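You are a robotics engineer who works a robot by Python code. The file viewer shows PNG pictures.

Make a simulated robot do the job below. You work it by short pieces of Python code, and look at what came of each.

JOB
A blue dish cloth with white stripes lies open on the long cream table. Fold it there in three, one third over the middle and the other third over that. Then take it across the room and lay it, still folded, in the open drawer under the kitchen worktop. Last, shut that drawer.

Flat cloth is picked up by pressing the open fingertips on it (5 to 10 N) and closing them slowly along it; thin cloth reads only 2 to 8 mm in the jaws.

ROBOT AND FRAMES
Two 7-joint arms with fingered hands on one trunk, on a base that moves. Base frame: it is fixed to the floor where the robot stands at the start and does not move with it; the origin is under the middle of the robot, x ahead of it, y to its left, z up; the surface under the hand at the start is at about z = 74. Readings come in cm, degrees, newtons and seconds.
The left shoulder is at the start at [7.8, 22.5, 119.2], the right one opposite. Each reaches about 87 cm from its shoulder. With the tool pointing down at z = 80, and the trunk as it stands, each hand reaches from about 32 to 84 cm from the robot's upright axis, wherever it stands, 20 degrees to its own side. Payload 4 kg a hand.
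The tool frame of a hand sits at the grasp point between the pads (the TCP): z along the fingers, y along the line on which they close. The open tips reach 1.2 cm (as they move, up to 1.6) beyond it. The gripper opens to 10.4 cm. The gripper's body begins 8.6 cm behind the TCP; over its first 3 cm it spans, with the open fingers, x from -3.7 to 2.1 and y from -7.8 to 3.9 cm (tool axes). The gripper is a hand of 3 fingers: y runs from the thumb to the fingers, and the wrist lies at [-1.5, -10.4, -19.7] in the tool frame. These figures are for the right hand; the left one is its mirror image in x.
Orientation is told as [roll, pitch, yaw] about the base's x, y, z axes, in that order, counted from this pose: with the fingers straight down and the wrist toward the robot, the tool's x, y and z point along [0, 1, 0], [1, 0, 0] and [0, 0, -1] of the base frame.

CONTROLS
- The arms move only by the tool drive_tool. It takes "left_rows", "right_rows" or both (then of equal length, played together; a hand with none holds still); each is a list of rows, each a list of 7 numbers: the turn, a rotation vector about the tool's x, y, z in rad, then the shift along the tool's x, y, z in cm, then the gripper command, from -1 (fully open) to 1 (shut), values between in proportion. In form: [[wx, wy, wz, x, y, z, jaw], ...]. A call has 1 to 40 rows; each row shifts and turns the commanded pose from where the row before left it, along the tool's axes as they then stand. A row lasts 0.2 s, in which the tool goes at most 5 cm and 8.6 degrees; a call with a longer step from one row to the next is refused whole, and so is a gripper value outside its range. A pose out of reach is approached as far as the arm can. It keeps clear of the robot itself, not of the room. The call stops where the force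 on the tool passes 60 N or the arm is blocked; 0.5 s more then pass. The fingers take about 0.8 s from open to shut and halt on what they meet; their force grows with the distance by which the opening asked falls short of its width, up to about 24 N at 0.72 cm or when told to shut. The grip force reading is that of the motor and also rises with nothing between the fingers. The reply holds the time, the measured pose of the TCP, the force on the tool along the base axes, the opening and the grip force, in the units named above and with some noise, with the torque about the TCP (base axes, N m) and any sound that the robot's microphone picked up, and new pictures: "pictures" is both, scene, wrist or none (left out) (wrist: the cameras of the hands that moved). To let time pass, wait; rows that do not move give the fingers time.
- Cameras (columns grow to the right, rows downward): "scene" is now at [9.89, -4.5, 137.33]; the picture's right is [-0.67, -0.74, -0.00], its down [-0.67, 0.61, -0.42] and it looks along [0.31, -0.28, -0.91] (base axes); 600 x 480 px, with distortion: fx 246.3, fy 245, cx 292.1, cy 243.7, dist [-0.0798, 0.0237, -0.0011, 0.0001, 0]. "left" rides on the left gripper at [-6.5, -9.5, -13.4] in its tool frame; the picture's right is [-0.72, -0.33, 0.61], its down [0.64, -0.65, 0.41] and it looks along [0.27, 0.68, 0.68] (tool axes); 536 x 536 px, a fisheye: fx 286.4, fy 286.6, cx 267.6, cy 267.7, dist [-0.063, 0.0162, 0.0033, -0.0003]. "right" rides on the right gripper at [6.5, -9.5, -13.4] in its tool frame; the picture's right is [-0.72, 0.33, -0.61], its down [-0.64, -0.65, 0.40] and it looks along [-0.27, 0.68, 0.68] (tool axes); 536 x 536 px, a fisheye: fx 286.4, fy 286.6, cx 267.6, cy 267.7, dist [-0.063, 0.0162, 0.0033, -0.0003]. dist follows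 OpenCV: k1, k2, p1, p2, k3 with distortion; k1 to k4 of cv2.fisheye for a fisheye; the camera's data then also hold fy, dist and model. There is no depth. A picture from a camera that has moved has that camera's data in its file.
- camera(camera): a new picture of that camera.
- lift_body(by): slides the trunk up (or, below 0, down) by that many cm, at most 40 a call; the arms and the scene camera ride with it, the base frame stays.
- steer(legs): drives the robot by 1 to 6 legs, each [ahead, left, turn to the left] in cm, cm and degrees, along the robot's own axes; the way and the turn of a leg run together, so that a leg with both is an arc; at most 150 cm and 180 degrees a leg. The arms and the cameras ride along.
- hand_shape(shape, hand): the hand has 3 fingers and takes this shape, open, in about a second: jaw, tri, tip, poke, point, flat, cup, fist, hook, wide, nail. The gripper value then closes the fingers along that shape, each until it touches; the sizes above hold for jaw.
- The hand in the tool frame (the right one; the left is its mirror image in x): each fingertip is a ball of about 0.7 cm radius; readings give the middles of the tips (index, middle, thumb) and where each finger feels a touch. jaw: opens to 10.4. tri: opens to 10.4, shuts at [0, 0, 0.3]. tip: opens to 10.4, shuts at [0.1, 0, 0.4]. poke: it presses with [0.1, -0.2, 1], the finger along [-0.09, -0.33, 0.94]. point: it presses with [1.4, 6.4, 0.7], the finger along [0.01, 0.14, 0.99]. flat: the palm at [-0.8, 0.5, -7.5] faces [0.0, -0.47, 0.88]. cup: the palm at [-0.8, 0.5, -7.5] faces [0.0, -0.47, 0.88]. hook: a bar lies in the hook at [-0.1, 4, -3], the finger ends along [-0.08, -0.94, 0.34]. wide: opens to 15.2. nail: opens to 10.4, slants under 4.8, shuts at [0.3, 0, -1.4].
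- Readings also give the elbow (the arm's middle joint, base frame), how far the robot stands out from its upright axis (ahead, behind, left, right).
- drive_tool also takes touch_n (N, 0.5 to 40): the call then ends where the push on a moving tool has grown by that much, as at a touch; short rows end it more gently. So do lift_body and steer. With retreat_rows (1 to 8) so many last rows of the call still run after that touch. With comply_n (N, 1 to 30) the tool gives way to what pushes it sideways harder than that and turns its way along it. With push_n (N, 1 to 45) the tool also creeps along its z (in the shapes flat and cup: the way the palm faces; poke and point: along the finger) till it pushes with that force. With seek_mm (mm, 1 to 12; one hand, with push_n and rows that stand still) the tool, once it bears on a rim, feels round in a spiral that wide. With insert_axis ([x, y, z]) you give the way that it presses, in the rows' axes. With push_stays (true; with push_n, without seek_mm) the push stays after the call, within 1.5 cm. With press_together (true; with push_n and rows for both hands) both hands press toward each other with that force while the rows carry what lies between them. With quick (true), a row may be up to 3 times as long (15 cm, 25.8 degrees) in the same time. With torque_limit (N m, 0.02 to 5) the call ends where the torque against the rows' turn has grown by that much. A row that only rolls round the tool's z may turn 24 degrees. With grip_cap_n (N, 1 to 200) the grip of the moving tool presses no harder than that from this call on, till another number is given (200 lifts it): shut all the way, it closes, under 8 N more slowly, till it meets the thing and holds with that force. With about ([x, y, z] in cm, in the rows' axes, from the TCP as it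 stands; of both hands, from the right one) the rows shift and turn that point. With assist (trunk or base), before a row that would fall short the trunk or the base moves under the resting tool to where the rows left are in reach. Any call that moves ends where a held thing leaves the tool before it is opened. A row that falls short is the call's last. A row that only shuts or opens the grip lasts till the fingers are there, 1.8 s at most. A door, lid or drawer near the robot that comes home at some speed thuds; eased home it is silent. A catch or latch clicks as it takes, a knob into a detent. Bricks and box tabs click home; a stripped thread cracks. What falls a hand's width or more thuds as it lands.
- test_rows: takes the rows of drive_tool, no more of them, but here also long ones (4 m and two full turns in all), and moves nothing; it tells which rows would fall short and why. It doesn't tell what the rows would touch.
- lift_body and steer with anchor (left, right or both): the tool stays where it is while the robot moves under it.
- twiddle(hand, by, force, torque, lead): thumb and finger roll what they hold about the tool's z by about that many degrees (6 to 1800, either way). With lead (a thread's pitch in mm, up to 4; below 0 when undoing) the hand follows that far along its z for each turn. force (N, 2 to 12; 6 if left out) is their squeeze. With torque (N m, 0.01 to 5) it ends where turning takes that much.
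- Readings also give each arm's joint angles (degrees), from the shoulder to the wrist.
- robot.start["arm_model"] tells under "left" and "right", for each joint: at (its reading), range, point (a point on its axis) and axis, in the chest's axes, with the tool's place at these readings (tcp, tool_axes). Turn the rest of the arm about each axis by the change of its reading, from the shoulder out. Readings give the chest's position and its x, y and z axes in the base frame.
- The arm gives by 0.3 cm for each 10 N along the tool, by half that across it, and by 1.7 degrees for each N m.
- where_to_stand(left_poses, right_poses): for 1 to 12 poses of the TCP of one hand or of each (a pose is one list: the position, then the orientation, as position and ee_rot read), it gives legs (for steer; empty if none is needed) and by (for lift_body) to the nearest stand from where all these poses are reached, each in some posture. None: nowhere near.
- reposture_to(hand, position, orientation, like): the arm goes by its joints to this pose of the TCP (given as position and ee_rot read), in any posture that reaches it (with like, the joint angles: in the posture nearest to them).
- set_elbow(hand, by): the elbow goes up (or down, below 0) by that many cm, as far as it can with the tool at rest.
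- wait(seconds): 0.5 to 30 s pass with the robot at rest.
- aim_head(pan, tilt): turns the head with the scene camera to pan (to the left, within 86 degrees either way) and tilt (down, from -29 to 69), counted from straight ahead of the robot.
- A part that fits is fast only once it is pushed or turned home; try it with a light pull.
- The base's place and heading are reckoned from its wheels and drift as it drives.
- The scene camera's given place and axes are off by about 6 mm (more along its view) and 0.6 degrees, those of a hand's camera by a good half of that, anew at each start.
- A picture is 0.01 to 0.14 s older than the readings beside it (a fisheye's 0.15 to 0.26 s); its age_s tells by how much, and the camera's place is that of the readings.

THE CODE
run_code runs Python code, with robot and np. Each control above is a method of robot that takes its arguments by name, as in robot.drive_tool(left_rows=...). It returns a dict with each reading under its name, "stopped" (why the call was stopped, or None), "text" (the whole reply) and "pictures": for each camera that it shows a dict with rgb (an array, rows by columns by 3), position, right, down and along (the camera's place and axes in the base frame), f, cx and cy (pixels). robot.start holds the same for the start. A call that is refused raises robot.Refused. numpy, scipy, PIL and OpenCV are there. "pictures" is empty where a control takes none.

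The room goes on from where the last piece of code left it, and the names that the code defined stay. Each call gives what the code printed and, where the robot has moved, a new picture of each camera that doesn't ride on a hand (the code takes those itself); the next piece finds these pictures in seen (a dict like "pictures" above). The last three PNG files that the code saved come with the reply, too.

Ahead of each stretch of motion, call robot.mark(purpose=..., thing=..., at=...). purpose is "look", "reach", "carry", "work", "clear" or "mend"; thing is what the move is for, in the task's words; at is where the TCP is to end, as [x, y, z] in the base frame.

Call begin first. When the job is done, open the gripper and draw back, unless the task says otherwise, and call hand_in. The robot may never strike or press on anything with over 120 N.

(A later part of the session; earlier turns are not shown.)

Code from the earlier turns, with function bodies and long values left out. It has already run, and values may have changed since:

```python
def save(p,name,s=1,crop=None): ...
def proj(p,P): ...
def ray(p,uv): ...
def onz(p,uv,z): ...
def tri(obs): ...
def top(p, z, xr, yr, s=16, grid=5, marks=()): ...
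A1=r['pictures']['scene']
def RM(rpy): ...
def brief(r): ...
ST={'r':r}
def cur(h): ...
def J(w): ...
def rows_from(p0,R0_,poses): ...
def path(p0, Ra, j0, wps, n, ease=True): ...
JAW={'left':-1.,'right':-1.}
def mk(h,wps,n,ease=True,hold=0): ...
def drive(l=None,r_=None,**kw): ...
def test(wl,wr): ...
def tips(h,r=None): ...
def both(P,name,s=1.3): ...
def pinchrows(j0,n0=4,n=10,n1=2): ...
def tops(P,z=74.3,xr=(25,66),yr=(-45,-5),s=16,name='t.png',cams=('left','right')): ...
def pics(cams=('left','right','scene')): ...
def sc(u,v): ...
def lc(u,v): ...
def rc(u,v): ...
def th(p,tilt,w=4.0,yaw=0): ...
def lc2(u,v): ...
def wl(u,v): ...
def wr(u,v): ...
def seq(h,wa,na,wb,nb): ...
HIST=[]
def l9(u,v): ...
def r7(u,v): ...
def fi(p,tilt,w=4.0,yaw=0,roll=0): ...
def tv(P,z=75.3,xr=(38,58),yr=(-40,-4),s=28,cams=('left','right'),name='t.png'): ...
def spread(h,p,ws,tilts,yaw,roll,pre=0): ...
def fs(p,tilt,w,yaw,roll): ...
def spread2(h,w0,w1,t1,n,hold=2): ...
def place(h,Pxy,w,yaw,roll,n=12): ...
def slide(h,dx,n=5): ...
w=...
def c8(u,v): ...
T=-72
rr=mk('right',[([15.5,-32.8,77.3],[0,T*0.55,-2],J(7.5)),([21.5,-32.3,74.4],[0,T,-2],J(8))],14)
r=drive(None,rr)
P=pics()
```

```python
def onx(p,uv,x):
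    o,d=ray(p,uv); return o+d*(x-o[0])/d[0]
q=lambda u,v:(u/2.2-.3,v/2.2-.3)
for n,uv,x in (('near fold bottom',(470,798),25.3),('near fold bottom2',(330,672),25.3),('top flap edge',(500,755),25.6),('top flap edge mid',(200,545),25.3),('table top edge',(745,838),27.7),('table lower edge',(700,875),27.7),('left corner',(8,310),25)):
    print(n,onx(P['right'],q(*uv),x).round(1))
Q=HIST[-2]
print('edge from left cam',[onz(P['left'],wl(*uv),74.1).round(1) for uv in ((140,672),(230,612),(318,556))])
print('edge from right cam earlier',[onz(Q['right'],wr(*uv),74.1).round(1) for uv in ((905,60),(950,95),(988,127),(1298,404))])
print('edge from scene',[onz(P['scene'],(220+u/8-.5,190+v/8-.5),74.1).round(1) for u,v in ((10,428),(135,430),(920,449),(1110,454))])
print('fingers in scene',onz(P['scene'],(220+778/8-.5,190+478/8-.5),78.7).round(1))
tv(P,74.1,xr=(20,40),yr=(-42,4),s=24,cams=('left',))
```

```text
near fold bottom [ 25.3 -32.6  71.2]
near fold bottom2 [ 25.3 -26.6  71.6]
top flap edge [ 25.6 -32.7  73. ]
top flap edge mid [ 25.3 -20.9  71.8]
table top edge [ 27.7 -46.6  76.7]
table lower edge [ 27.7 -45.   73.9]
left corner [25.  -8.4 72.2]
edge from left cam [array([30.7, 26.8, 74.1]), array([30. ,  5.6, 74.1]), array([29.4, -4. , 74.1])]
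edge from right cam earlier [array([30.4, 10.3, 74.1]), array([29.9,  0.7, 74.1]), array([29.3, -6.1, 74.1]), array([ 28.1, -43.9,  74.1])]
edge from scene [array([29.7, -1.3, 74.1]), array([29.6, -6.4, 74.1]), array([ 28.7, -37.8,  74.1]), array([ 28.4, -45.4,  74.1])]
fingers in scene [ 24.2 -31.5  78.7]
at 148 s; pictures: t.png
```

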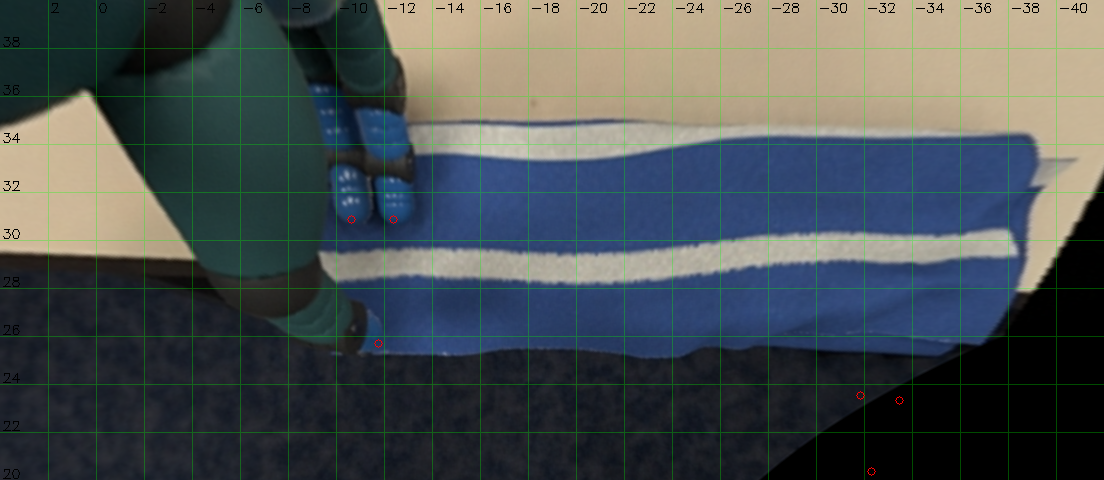

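```python
def tp(p,w,T=-72,yaw=-2,j=None): 
    Rr=RM([0,T,yaw]); return (np.array(p,float)-Rr@np.array([0,-(w/2+0.78),0.28]),Rr,J(w) if j is None else j)
def edgepinch(h,x,y):
    p0,Ra=cur(h)
    a=path(p0,Ra,JAW[h],[tp((x-3.5,y,69.2),8),tp((x,y,69.2),8)],7)
    b=[tp((x,y,69.2+(73.5-69.2)*u),8-7.8*u) for u in np.linspace(0.1,1,10)]
    b+=[(b[-1][0],b[-1][1],1.0)]*3
    return rows_from(p0,Ra,a+b)
robot.mark(purpose="reach",thing="folded dish cloth: pinch all layers at the right end",at=[27,-32.3,74.3])
rr=edgepinch('right',27.0,-32.3)
r=drive(None,rr,grip_cap_n=18); print(tips('right').round(2))
P=pics(); HIST.append(P); save(P['right'],'c2.png',4,(100,180,400,440)); save(P['left'],'c1.png',4,(330,30,536,280)); save(P['scene'],'c3.png',8,(220,190,360,290))
```

```text
stopped: None t 152.4
left [28.39, -11.75, 76.33] [-0.2, 18.1, -1.6] F [0.1, 1.2, 1.3] open 3.81 grip 0.1 q [26.3, 14.6, -20.6, 88.1, 15.6, -88.9, 25.7] elb [-3.79, 3.95, 92.29]
right [26.98, -32.15, 74.64] [0.2, -72.0, -2.3] F [-0.6, -0.5, 2.2] open 0.01 grip 18.0 q [18.7, 20.1, -70.4, 68.5, -93.4, -78.0, 130.3] elb [-9.5, -54.51, 89.91]
base [-28.52, -24.34, -0.3] chest [-28.34, -24.3, 119.05] out [63.9, 33.4, 35.3, 37.8]
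left_mean force: [0.14, 0.11, 1.52]
left_fingertips: [[-0.64, 2.78, 0.46], [1.13, 2.7, 0.39], [-0.06, -2.76, 0.3]]
right_mean force: [-0.04, 0.39, 1.36]
right_fingertips: [[0.87, 0.3, 0.4], [-1.06, 0.47, 0.49], [0.14, -1.02, 0.51]]
right joints allow a turn about the tool's z of: [70.0, -320.0]
[[ 27.48 -31.3   74.8 ]
 [ 27.55 -33.23  74.93]
 [ 27.15 -32.02  73.51]]
at 153 s; pictures: scene, c2.png, c1.png, c3.png
```

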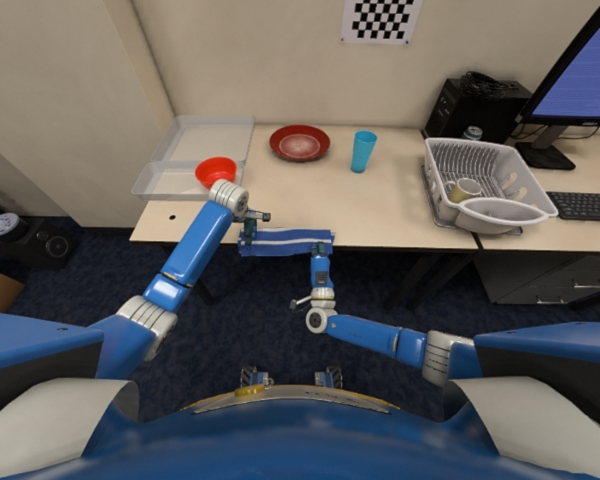

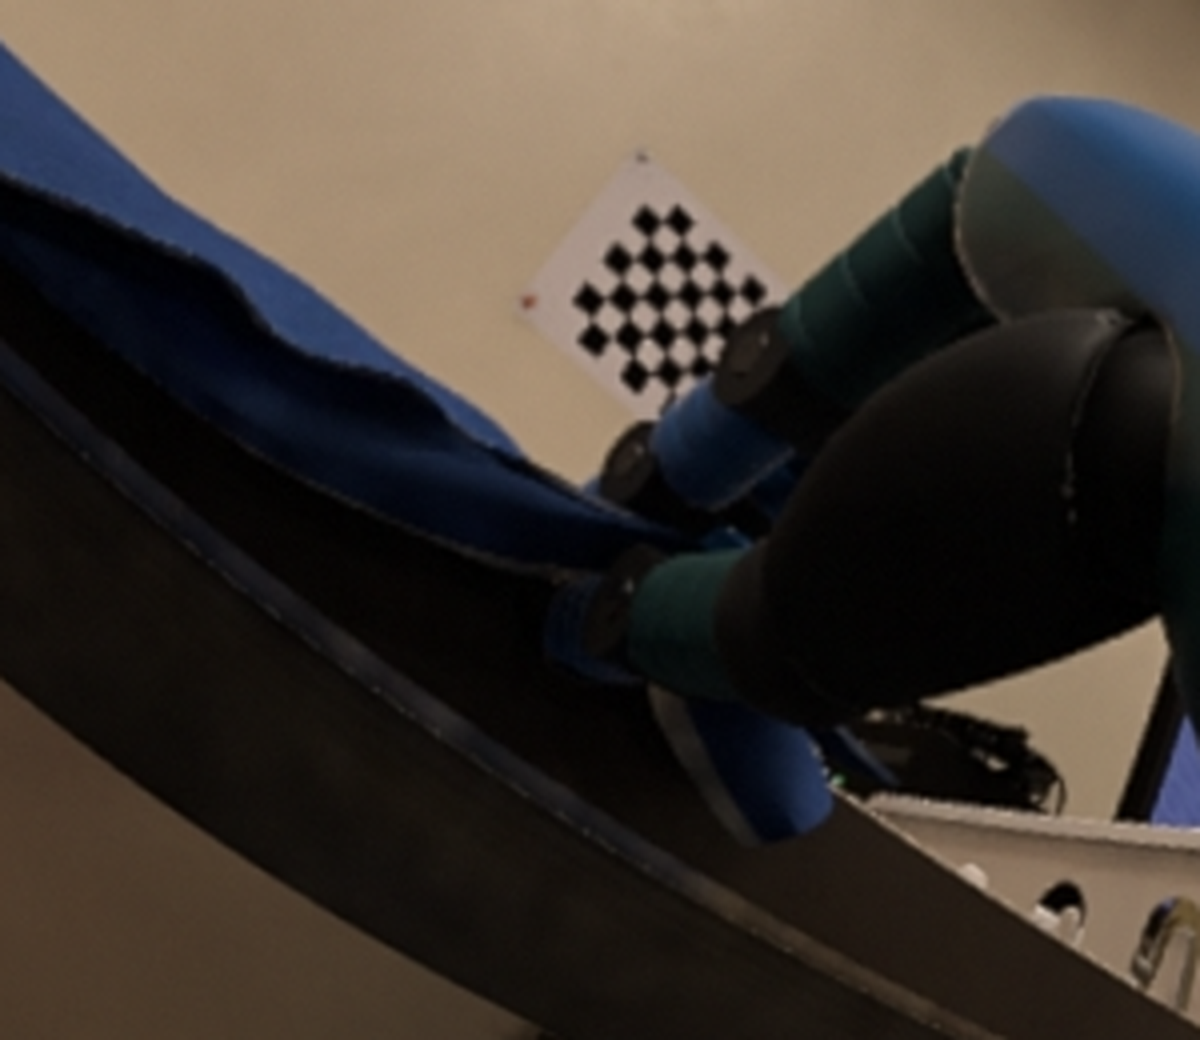

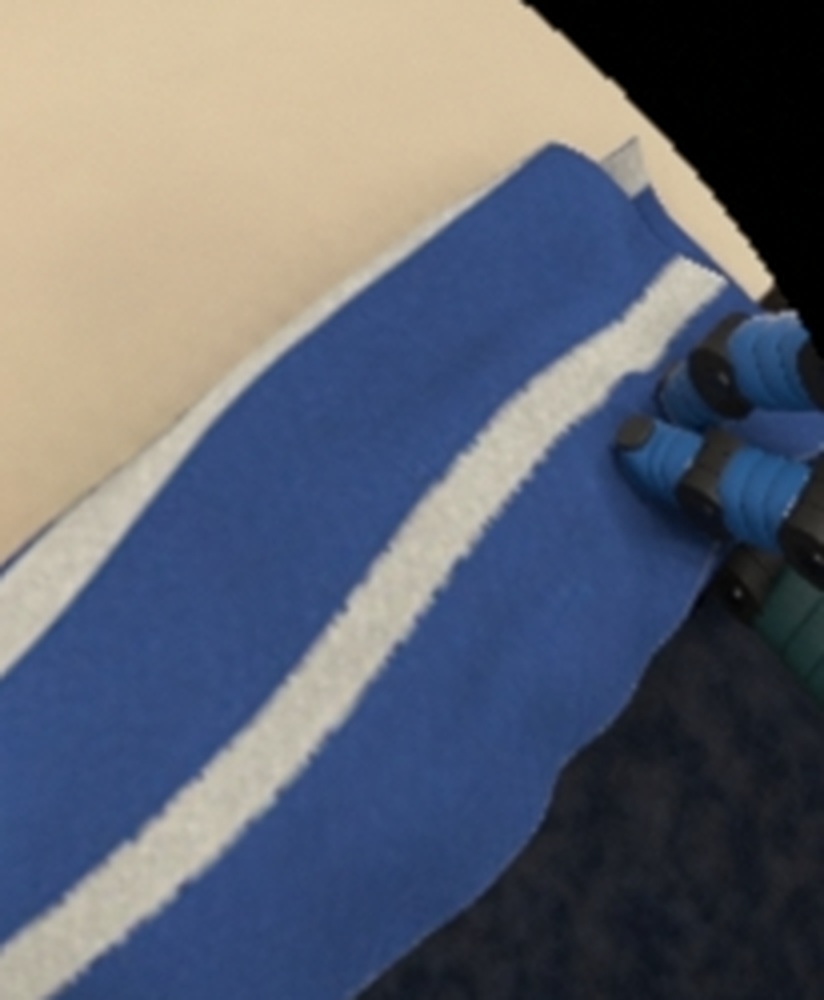

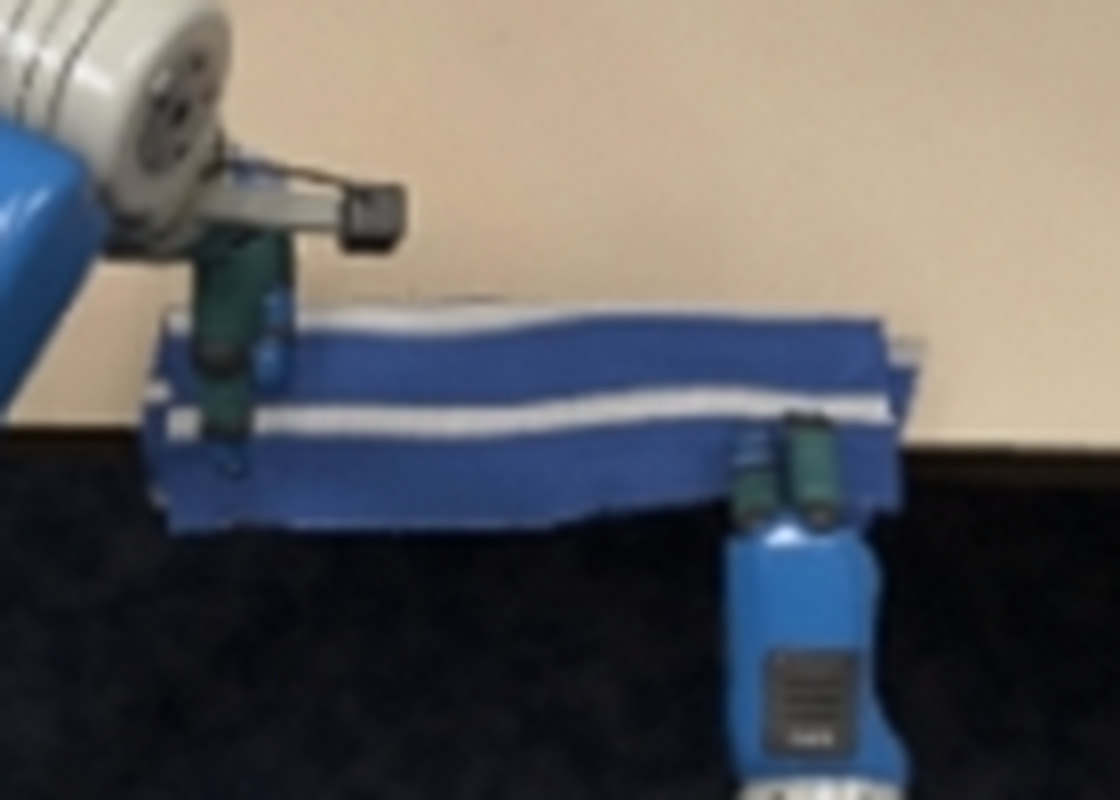

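```python
robot.mark(purpose="reach",thing="folded dish cloth: pinch all layers at the left end",at=[27.7,-12,74.5])
l=mk('left',[([28,-11.8,79.3],[0,13,-2],J(5)),([22.5,-11.9,79.6],[0,-22,-2],J(7.5)),([21.8,-12,74.2],[0,-72,-2],J(8))],19)
print(robot.test_rows(left_rows=l)['text'])
r=drive(l,None); print(tips('left').round(2))
P=pics(); HIST.append(P); save(P['left'],'c1.png',2); save(P['scene'],'c3.png',8,(220,190,360,290))
```

```text
every row is in reach
left fingertips at the last pose, as now bent (base frame): [[23.1, -12.7, 76.7], [23.1, -11.0, 76.7], [21.3, -12.0, 71.5]]
stopped: None t 156.9
left [21.86, -12.02, 74.24] [-0.3, -71.9, -2.0] F [0.6, -0.2, 0.3] open 8.16 grip 0.0 q [-4.4, 18.6, -42.9, 77.9, -127.1, -58.3, 142.1] elb [-21.82, 6.56, 88.1]
right [26.99, -32.13, 74.61] [0.2, -72.0, -2.3] F [-0.1, 1.0, 2.6] open 0.01 grip 17.8 q [18.8, 20.2, -70.3, 68.6, -93.3, -77.9, 130.2] elb [-9.5, -54.51, 89.91]
base [-28.52, -24.34, -0.3] chest [-28.38, -24.28, 118.98] out [56.8, 33.4, 38.7, 37.8]
left_fingertips: [[-0.59, 4.55, 0.42], [1.12, 4.72, 0.38], [-0.02, -4.83, 0.32]]
right_fingertips: [[0.87, 0.3, 0.4], [-0.98, 0.37, 0.42], [0.14, -1.02, 0.51]]
left joints allow a turn about the tool's z of: [140.0, -70.0]
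[[ 23.65 -12.67  78.44]
 [ 23.73 -10.97  78.61]
 [ 20.66 -12.    69.55]]
at 157 s; pictures: scene, c1.png, c3.png
```

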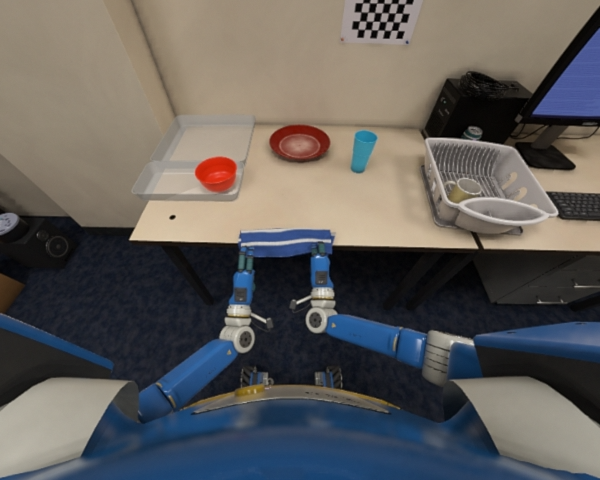

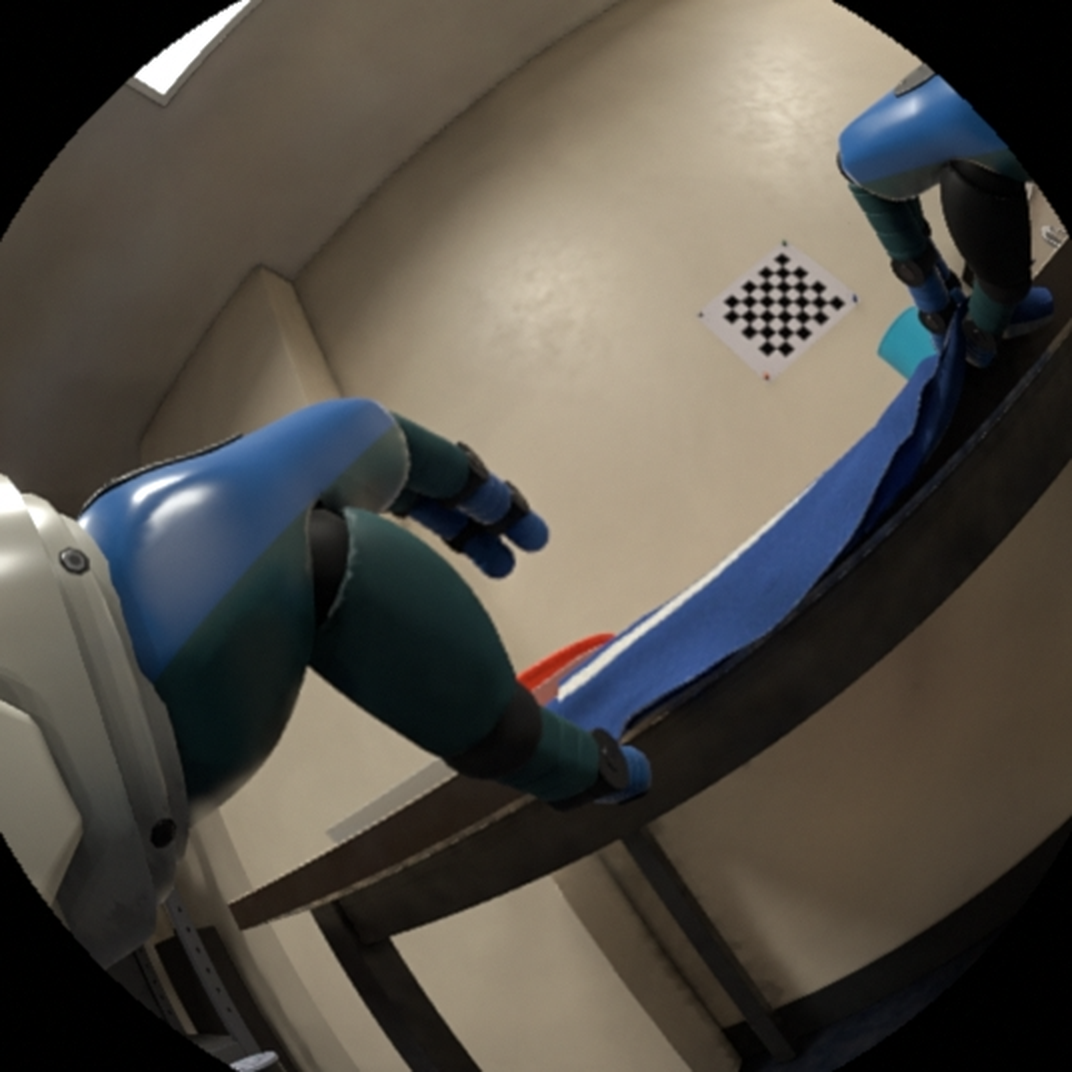

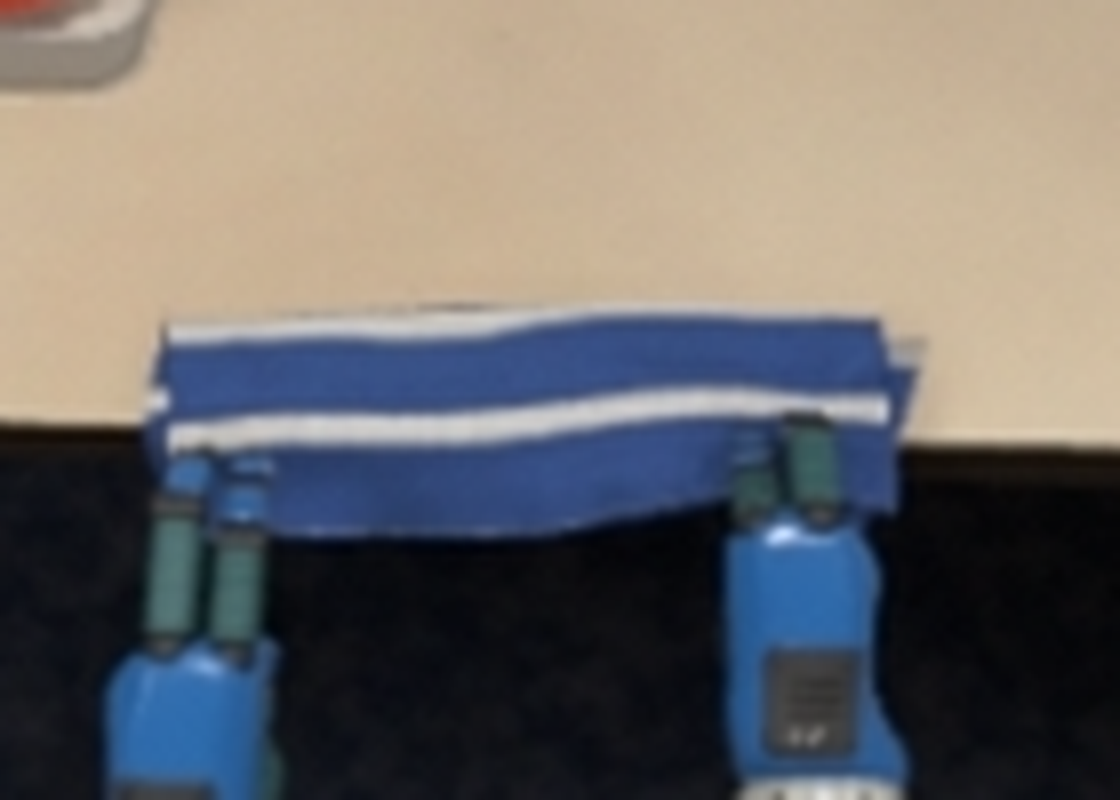

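```python
zz=[onx(P['left'],(u/2-.3,v/2-.3),25.8) for u,v in ((640,728),(700,690),(760,645))]; print(np.round(zz,1))
zl=min(69.2,min(z[2] for z in zz[:2])-1.9); print(zl)
def edgepinch(h,x,y,z0):
    p0,Ra=cur(h)
    a=path(p0,Ra,JAW[h],[tp((x-4,y,z0),8),tp((x,y,z0),8)],7)
    b=[tp((x,y,z0+(73.55-z0)*u),8-7.8*u) for u in np.linspace(0.1,1,10)]
    b+=[(b[-1][0],b[-1][1],1.0)]*3
    return rows_from(p0,Ra,a+b)
r=drive(edgepinch('left',27.6,-11.8,zl),None,grip_cap_n=18); print(tips('left').round(2))
P=pics(); HIST.append(P); both(P,'w.png',1.5); save(P['scene'],'c3.png',8,(220,190,360,290))
```

```text
[[ 25.8 -11.9  70.8]
 [ 25.8 -14.4  70.7]
 [ 25.8 -17.1  70.7]]
68.81660364740367
stopped: None t 161.4
left [27.53, -11.66, 74.53] [-0.3, -71.9, -1.9] F [-1.3, -0.2, 1.8] open 0.0 grip 17.5 q [2.9, 16.3, -40.3, 70.6, -126.1, -55.8, 144.7] elb [-17.23, 5.17, 88.05]
right [26.96, -32.14, 74.63] [0.2, -72.0, -2.3] F [-1.3, 0.8, 1.4] open 0.01 grip 17.9 q [18.8, 20.0, -70.4, 68.2, -93.4, -78.0, 130.5] elb [-9.52, -54.43, 90.39]
base [-28.52, -24.34, -0.3] chest [-28.36, -24.29, 118.87] out [57.5, 33.4, 37.5, 37.8]
left_mean force: [-0.18, -0.29, 0.98]
left_fingertips: [[-0.64, 0.56, 0.47], [1.1, 0.44, 0.53], [0.05, -0.93, 0.4]]
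right_mean force: [-0.66, 0.0, 2.05]
right_fingertips: [[0.87, 0.3, 0.4], [-0.98, 0.37, 0.42], [0.14, -1.02, 0.51]]
left joints allow a turn about the tool's z of: [150.0, -80.0]
[[ 28.13 -12.32  74.92]
 [ 28.21 -10.58  74.78]
 [ 27.62 -11.62  73.52]]
at 162 s; pictures: scene, w.png, c3.png
```

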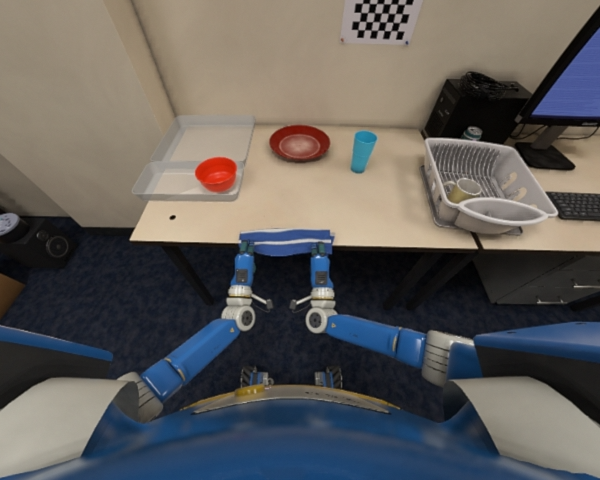

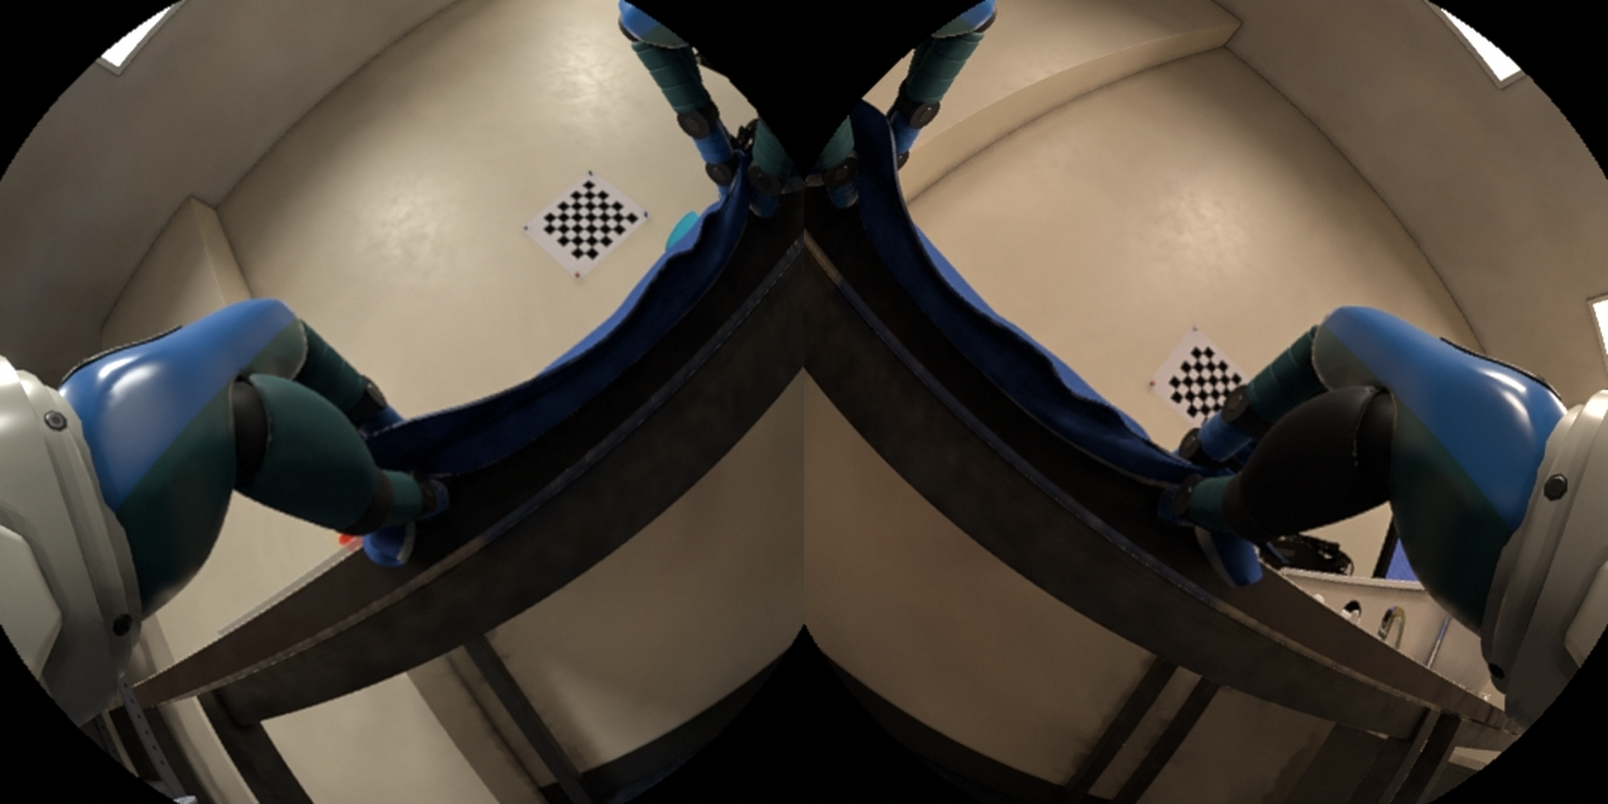

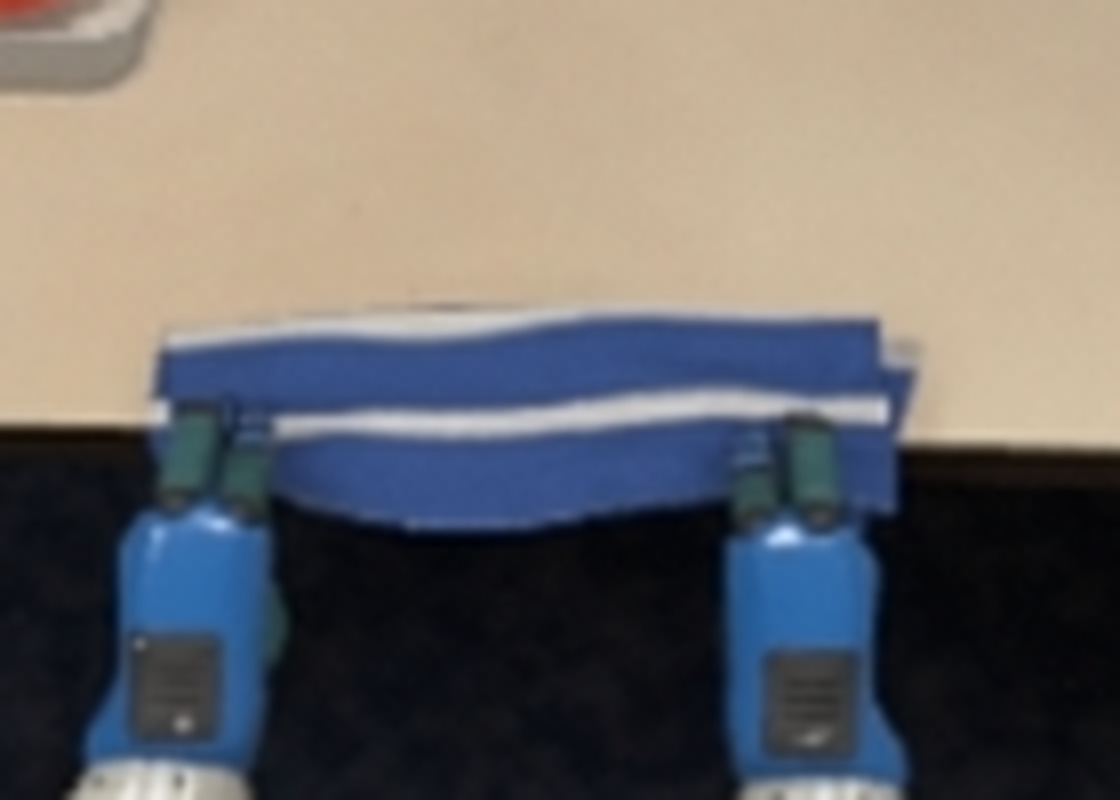

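```python
robot.mark(purpose="carry",thing="folded dish cloth",at=[22,-11.6,86])
def both_move(wps,n,**kw):
    # wps: list of (shift xyz from now, tilt); same for both hands
    out=[]
    for h in ('left','right'):
        p0,Ra=cur(h); rot=ST['r'][h+'_ee_rot']
        out.append(mk(h,[(p0+np.array(d),[0,t,rot[2]],JAW[h]) for d,t in wps],n))
    return out
l,rr=both_move([((-0.6,0,3),-70),((-2,0,8),-60),((-5.5,0,11.5),-50)],12)
t=robot.test_rows(left_rows=l,right_rows=rr)['text']; print(t)
r=drive(l,rr)
P=pics(); HIST.append(P); both(P,'w.png',1.5); save(P['scene'],'c3.png',7,(200,190,370,300))
```

```text
every row is in reach
left fingertips at the last pose, as now bent (base frame): [[22.8, -12.2, 86.1], [22.8, -10.8, 86.1], [21.8, -11.8, 85.0]]
right fingertips at the last pose, as now bent (base frame): [[22.0, -31.5, 86.0], [22.0, -33.3, 86.0], [21.2, -32.2, 84.9]]
stopped: None t 164.5
left [21.94, -11.9, 85.91] [0.0, -50.3, -1.4] F [-0.7, 0.6, -0.7] open 0.0 grip 18.1 q [-17.8, 11.6, -26.5, 120.7, -59.0, -25.9, 60.6] elb [-29.06, 3.11, 87.88]
right [21.51, -32.21, 86.03] [-0.3, -50.0, -2.0] F [-0.1, 0.1, -0.4] open 0.01 grip 18.6 q [11.8, 34.5, -61.8, 119.4, -60.0, -71.5, 86.1] elb [-13.1, -62.44, 92.21]
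base [-28.52, -24.34, -0.3] chest [-28.28, -24.26, 118.89] out [52.3, 33.4, 33.8, 45.5]
left_fingertips: [[-0.56, 0.51, 0.48], [1.1, 0.4, 0.44], [0.05, -0.93, 0.4]]
right_fingertips: [[0.87, 0.3, 0.4], [-1.04, 0.24, 0.43], [0.12, -0.97, 0.38]]
left joints allow a turn about the tool's z of: [220.0, -20.0]
right joints allow a turn about the tool's z of: [90.0, -170.0]
at 165 s; pictures: scene, w.png, c3.png
```

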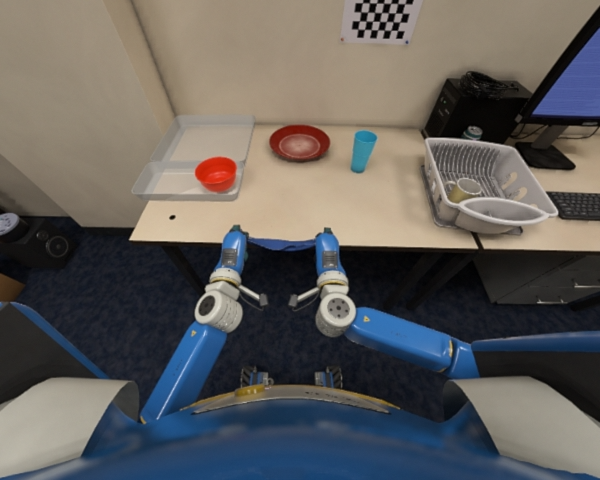

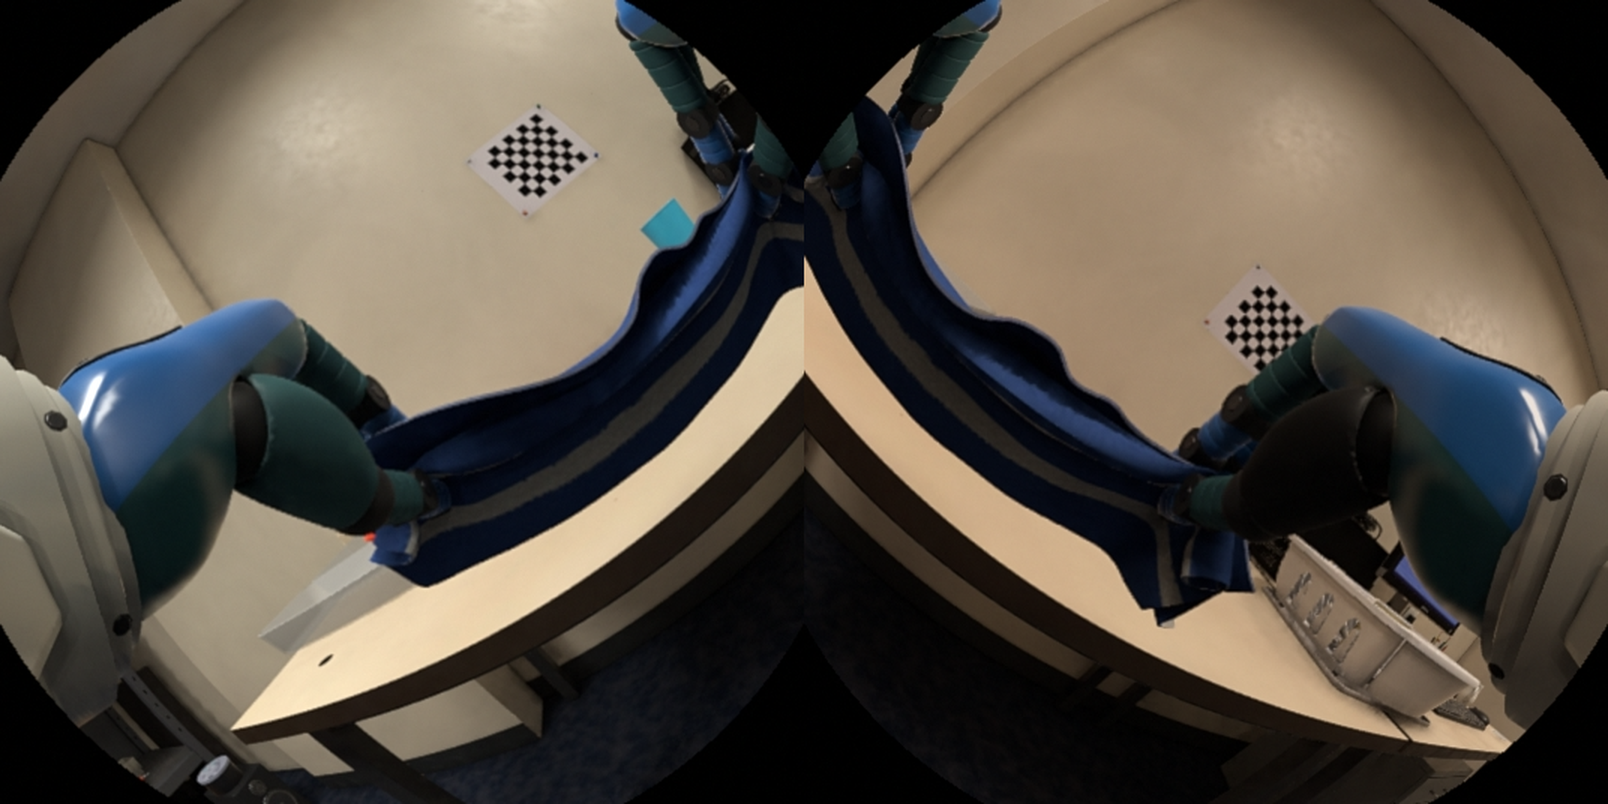

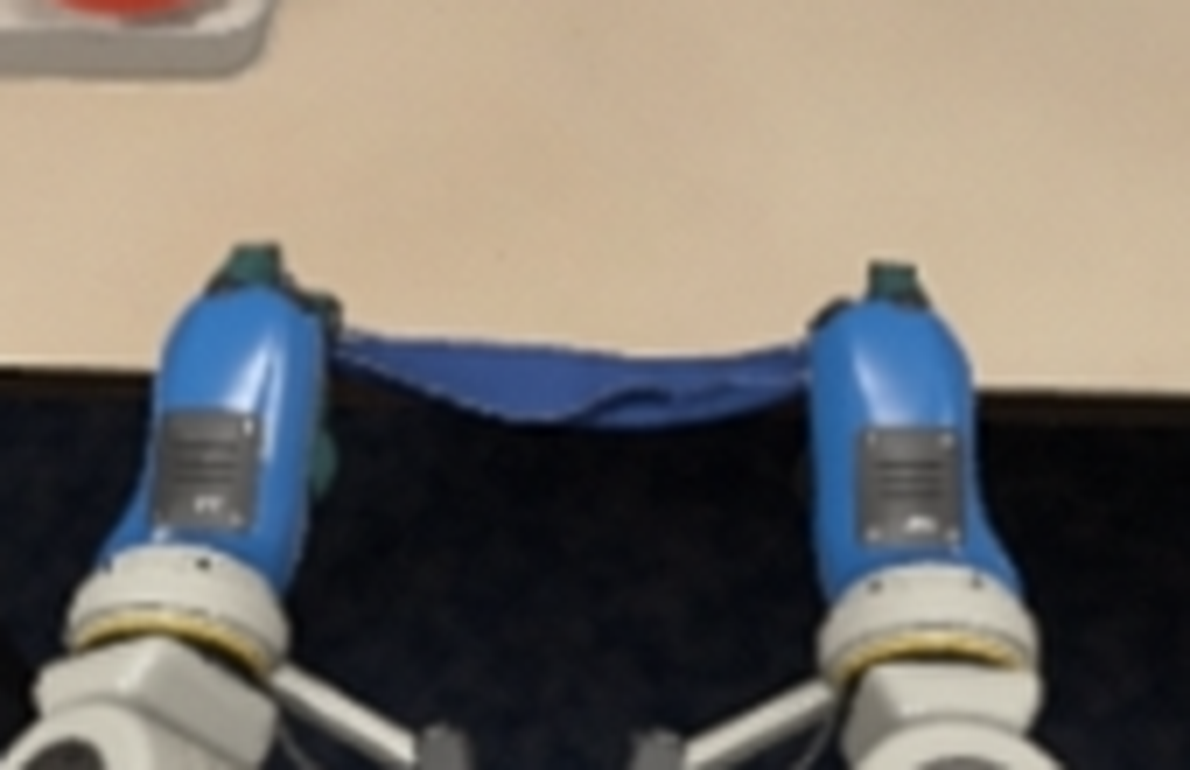

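```python
robot.mark(purpose="carry",thing="folded dish cloth, to the open drawer",at=[-130,-163,70])
r=robot.steer(legs=[[5,-28,-105]]); ST['r']=r; brief(r)
P=pics(); HIST.append(P); save(P['scene'],'s1.png',2); both(P,'w.png',1.2)
```

```text
stopped: None t 169.8
left [-48.64, -94.32, 86.03] [0.1, -50.3, -108.7] F [0.5, -0.6, 0.2] open 0.0 grip 17.3 q [-17.9, 11.5, -26.4, 120.6, -59.1, -25.8, 60.7] elb [-19.35, -50.01, 88.19]
right [-67.87, -87.65, 85.98] [-0.2, -50.1, -109.3] F [-0.1, 0.3, 0.1] open 0.01 grip 18.5 q [11.8, 34.5, -61.8, 119.3, -60.1, -71.5, 86.2] elb [-86.41, -45.85, 92.39]
base [-45.41, -42.37, -107.5] chest [-45.49, -42.59, 118.87] out [52.2, 32.9, 33.8, 45.5]
left_fingertips: [[-0.56, 0.51, 0.48], [1.1, 0.34, 0.37], [-0.13, -0.96, 0.35]]
right_fingertips: [[0.87, 0.3, 0.4], [-1.04, 0.24, 0.43], [0.04, -0.88, 0.34]]
cut short: leg 1
at 170 s; pictures: scene, s1.png, w.png
```

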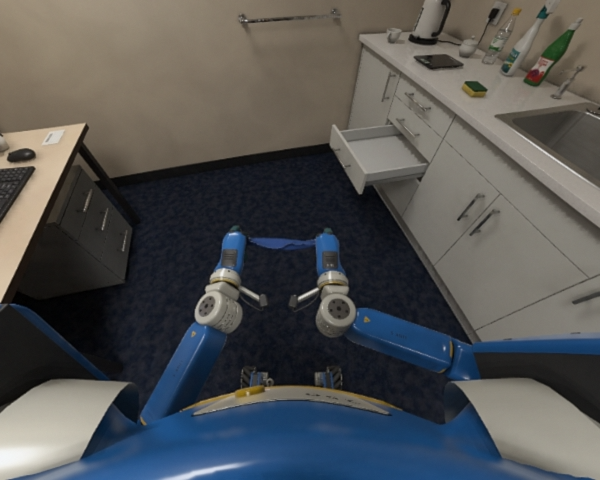

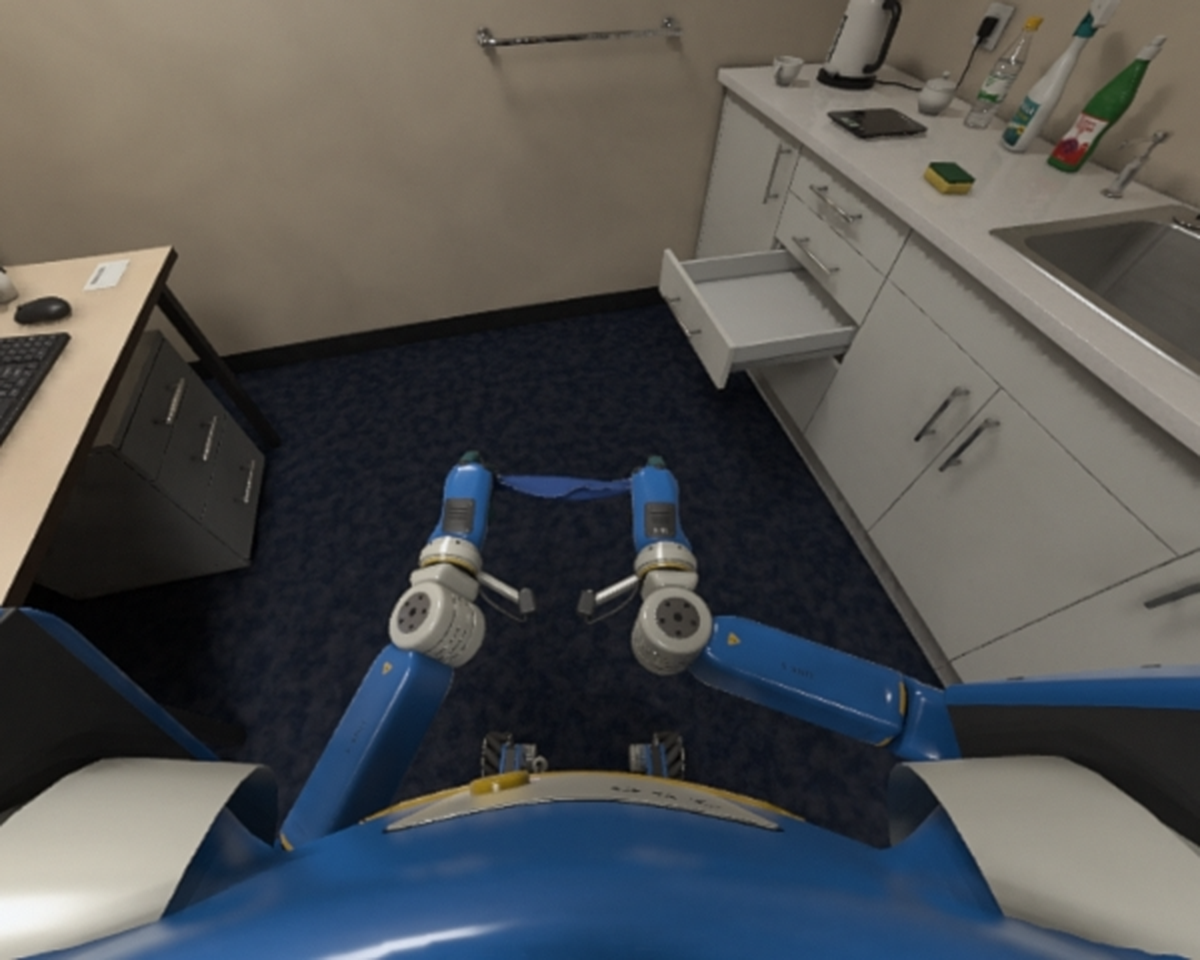

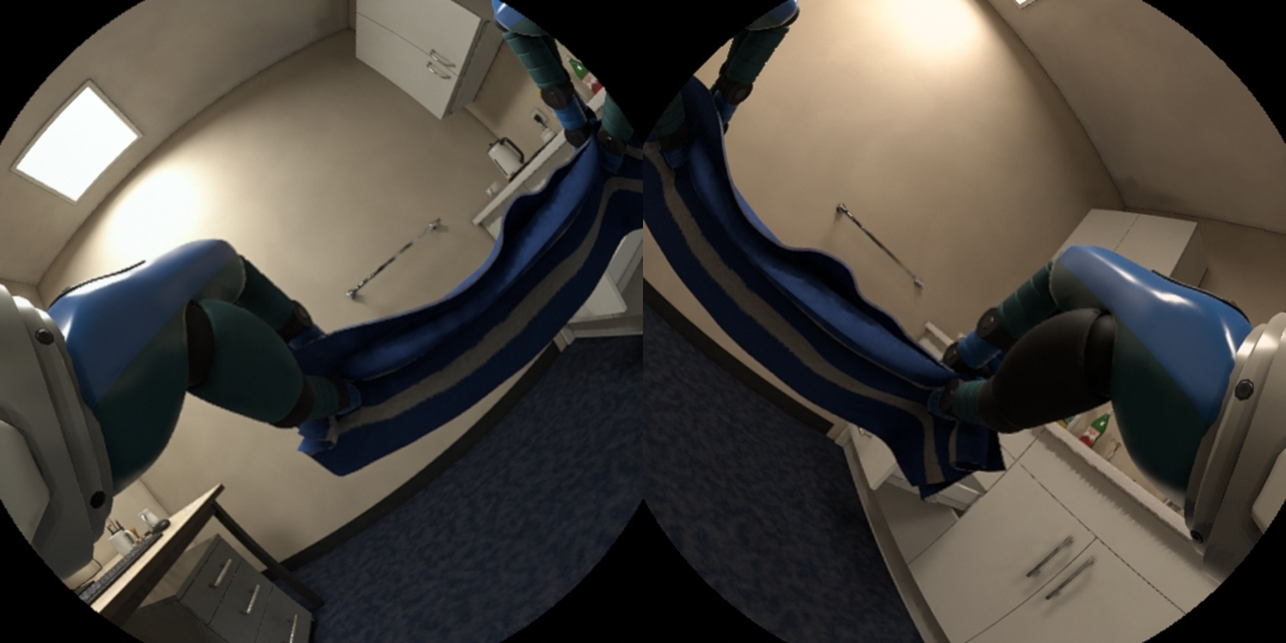

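```python
S2=P['scene']
h2=lambda u,v:(u/2-.25,v/2-.25)
a6=lambda u,v:(430+u/6-.5,170+v/6-.5)
for n,a,b in (('front top far',(165,476),(667,249)),('front top near',(390,686),(730,348)),('front bottom near',(345,795),(720,389)),('side near at carcass',(750,700),(857,327)),('worktop corner',(266,152),(719,69))):
    print(n,tri([(A1,a6(*a)),(S2,h2(*b))]))
print([onz(S2,h2(*q),0).round(1) for q in ((760,392),(870,560),(945,680),(655,303),(250,368),(250,565))])
print([onz(S2,h2(*q),90).round(1) for q in ((719,69),(905,215),(1200,425))])
print([onz(S2,h2(*q),74).round(1) for q in ((174,247),(0,606))])
```

```text
front top far (array([-122.77967475, -200.6687326 ,   51.9790054 ]), [1.71, 1.71])
front top near (array([-114.90398672, -142.07187227,   56.24800926]), [1.32, 1.32])
front bottom near (array([-115.15943769, -141.82199351,   41.8731335 ]), [1.5, 1.5])
side near at carcass (array([-148.60680931, -137.07925335,   59.28521103]), [1.88, 1.88])
worktop corner (array([-185.57953154, -295.37874704,   77.32267083]), [1.6, 1.6])
[array([-159.7, -171.4,    0. ]), array([-156.5,  -93.1,    0. ]), array([-154.5,  -54.1,    0. ]), array([-141.9, -239.9,    0. ]), array([  41.4, -251.1,    0. ]), array([  33. , -150.1,    0. ])]
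[array([-155.3, -240.7,   90. ]), array([-145.8, -134.7,   90. ]), array([-145.9,  -71.3,   90. ])]
[array([  18.4, -205.3,   74. ]), array([  24.6, -102.7,   74. ])]
at 170 s; pictures: none, as the robot has not moved
```

```python
def leg_to(x,y,hd):
    bx,by,bh=ST['r']['robot x, y, heading']; th=np.radians((hd-bh+180)%360-180); c,s=np.cos(np.radians(bh)),np.sin(np.radians(bh))
    d=np.array([c*(x-bx)+s*(y-by),-s*(x-bx)+c*(y-by)])
    V=np.eye(2) if abs(th)<1e-3 else np.array([[np.sin(th),-(1-np.cos(th))],[1-np.cos(th),np.sin(th)]])/th
    a=np.linalg.solve(V,d); return [float(a[0]),float(a[1]),float(np.degrees(th))]
lg=leg_to(-73,-160.5,-180); print(lg)
r=robot.steer(legs=[lg]); ST['r']=r; brief(r)
P=pics(); HIST.append(P); save(P['scene'],'s1.png',2); both(P,'w.png',1.5)
```

```text
[98.54526787734463, 84.4750430554725, -72.5]
stopped: None t 176.3
left [-116.22, -177.17, 85.88] [-0.1, -50.3, -177.6] F [-0.8, 0.6, -0.6] open 0.0 grip 18.7 q [-17.9, 11.5, -26.5, 120.6, -59.1, -25.8, 60.7] elb [-64.26, -188.9, 88.11]
right [-116.97, -156.79, 85.99] [-0.2, -50.1, -178.1] F [-0.3, 0.8, 0.0] open 0.01 grip 18.1 q [11.8, 34.5, -61.8, 119.3, -60.1, -71.5, 86.2] elb [-84.53, -124.54, 92.07]
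base [-66.31, -161.7, -176.1] chest [-66.8, -161.42, 118.84] out [52.2, 33.7, 33.7, 45.5]
left_fingertips: [[-0.56, 0.51, 0.48], [1.1, 0.34, 0.37], [-0.13, -0.96, 0.35]]
right_fingertips: [[0.87, 0.3, 0.4], [-1.04, 0.24, 0.43], [0.04, -0.88, 0.34]]
cut short: leg 1
at 176 s; pictures: scene, s1.png, w.png
```

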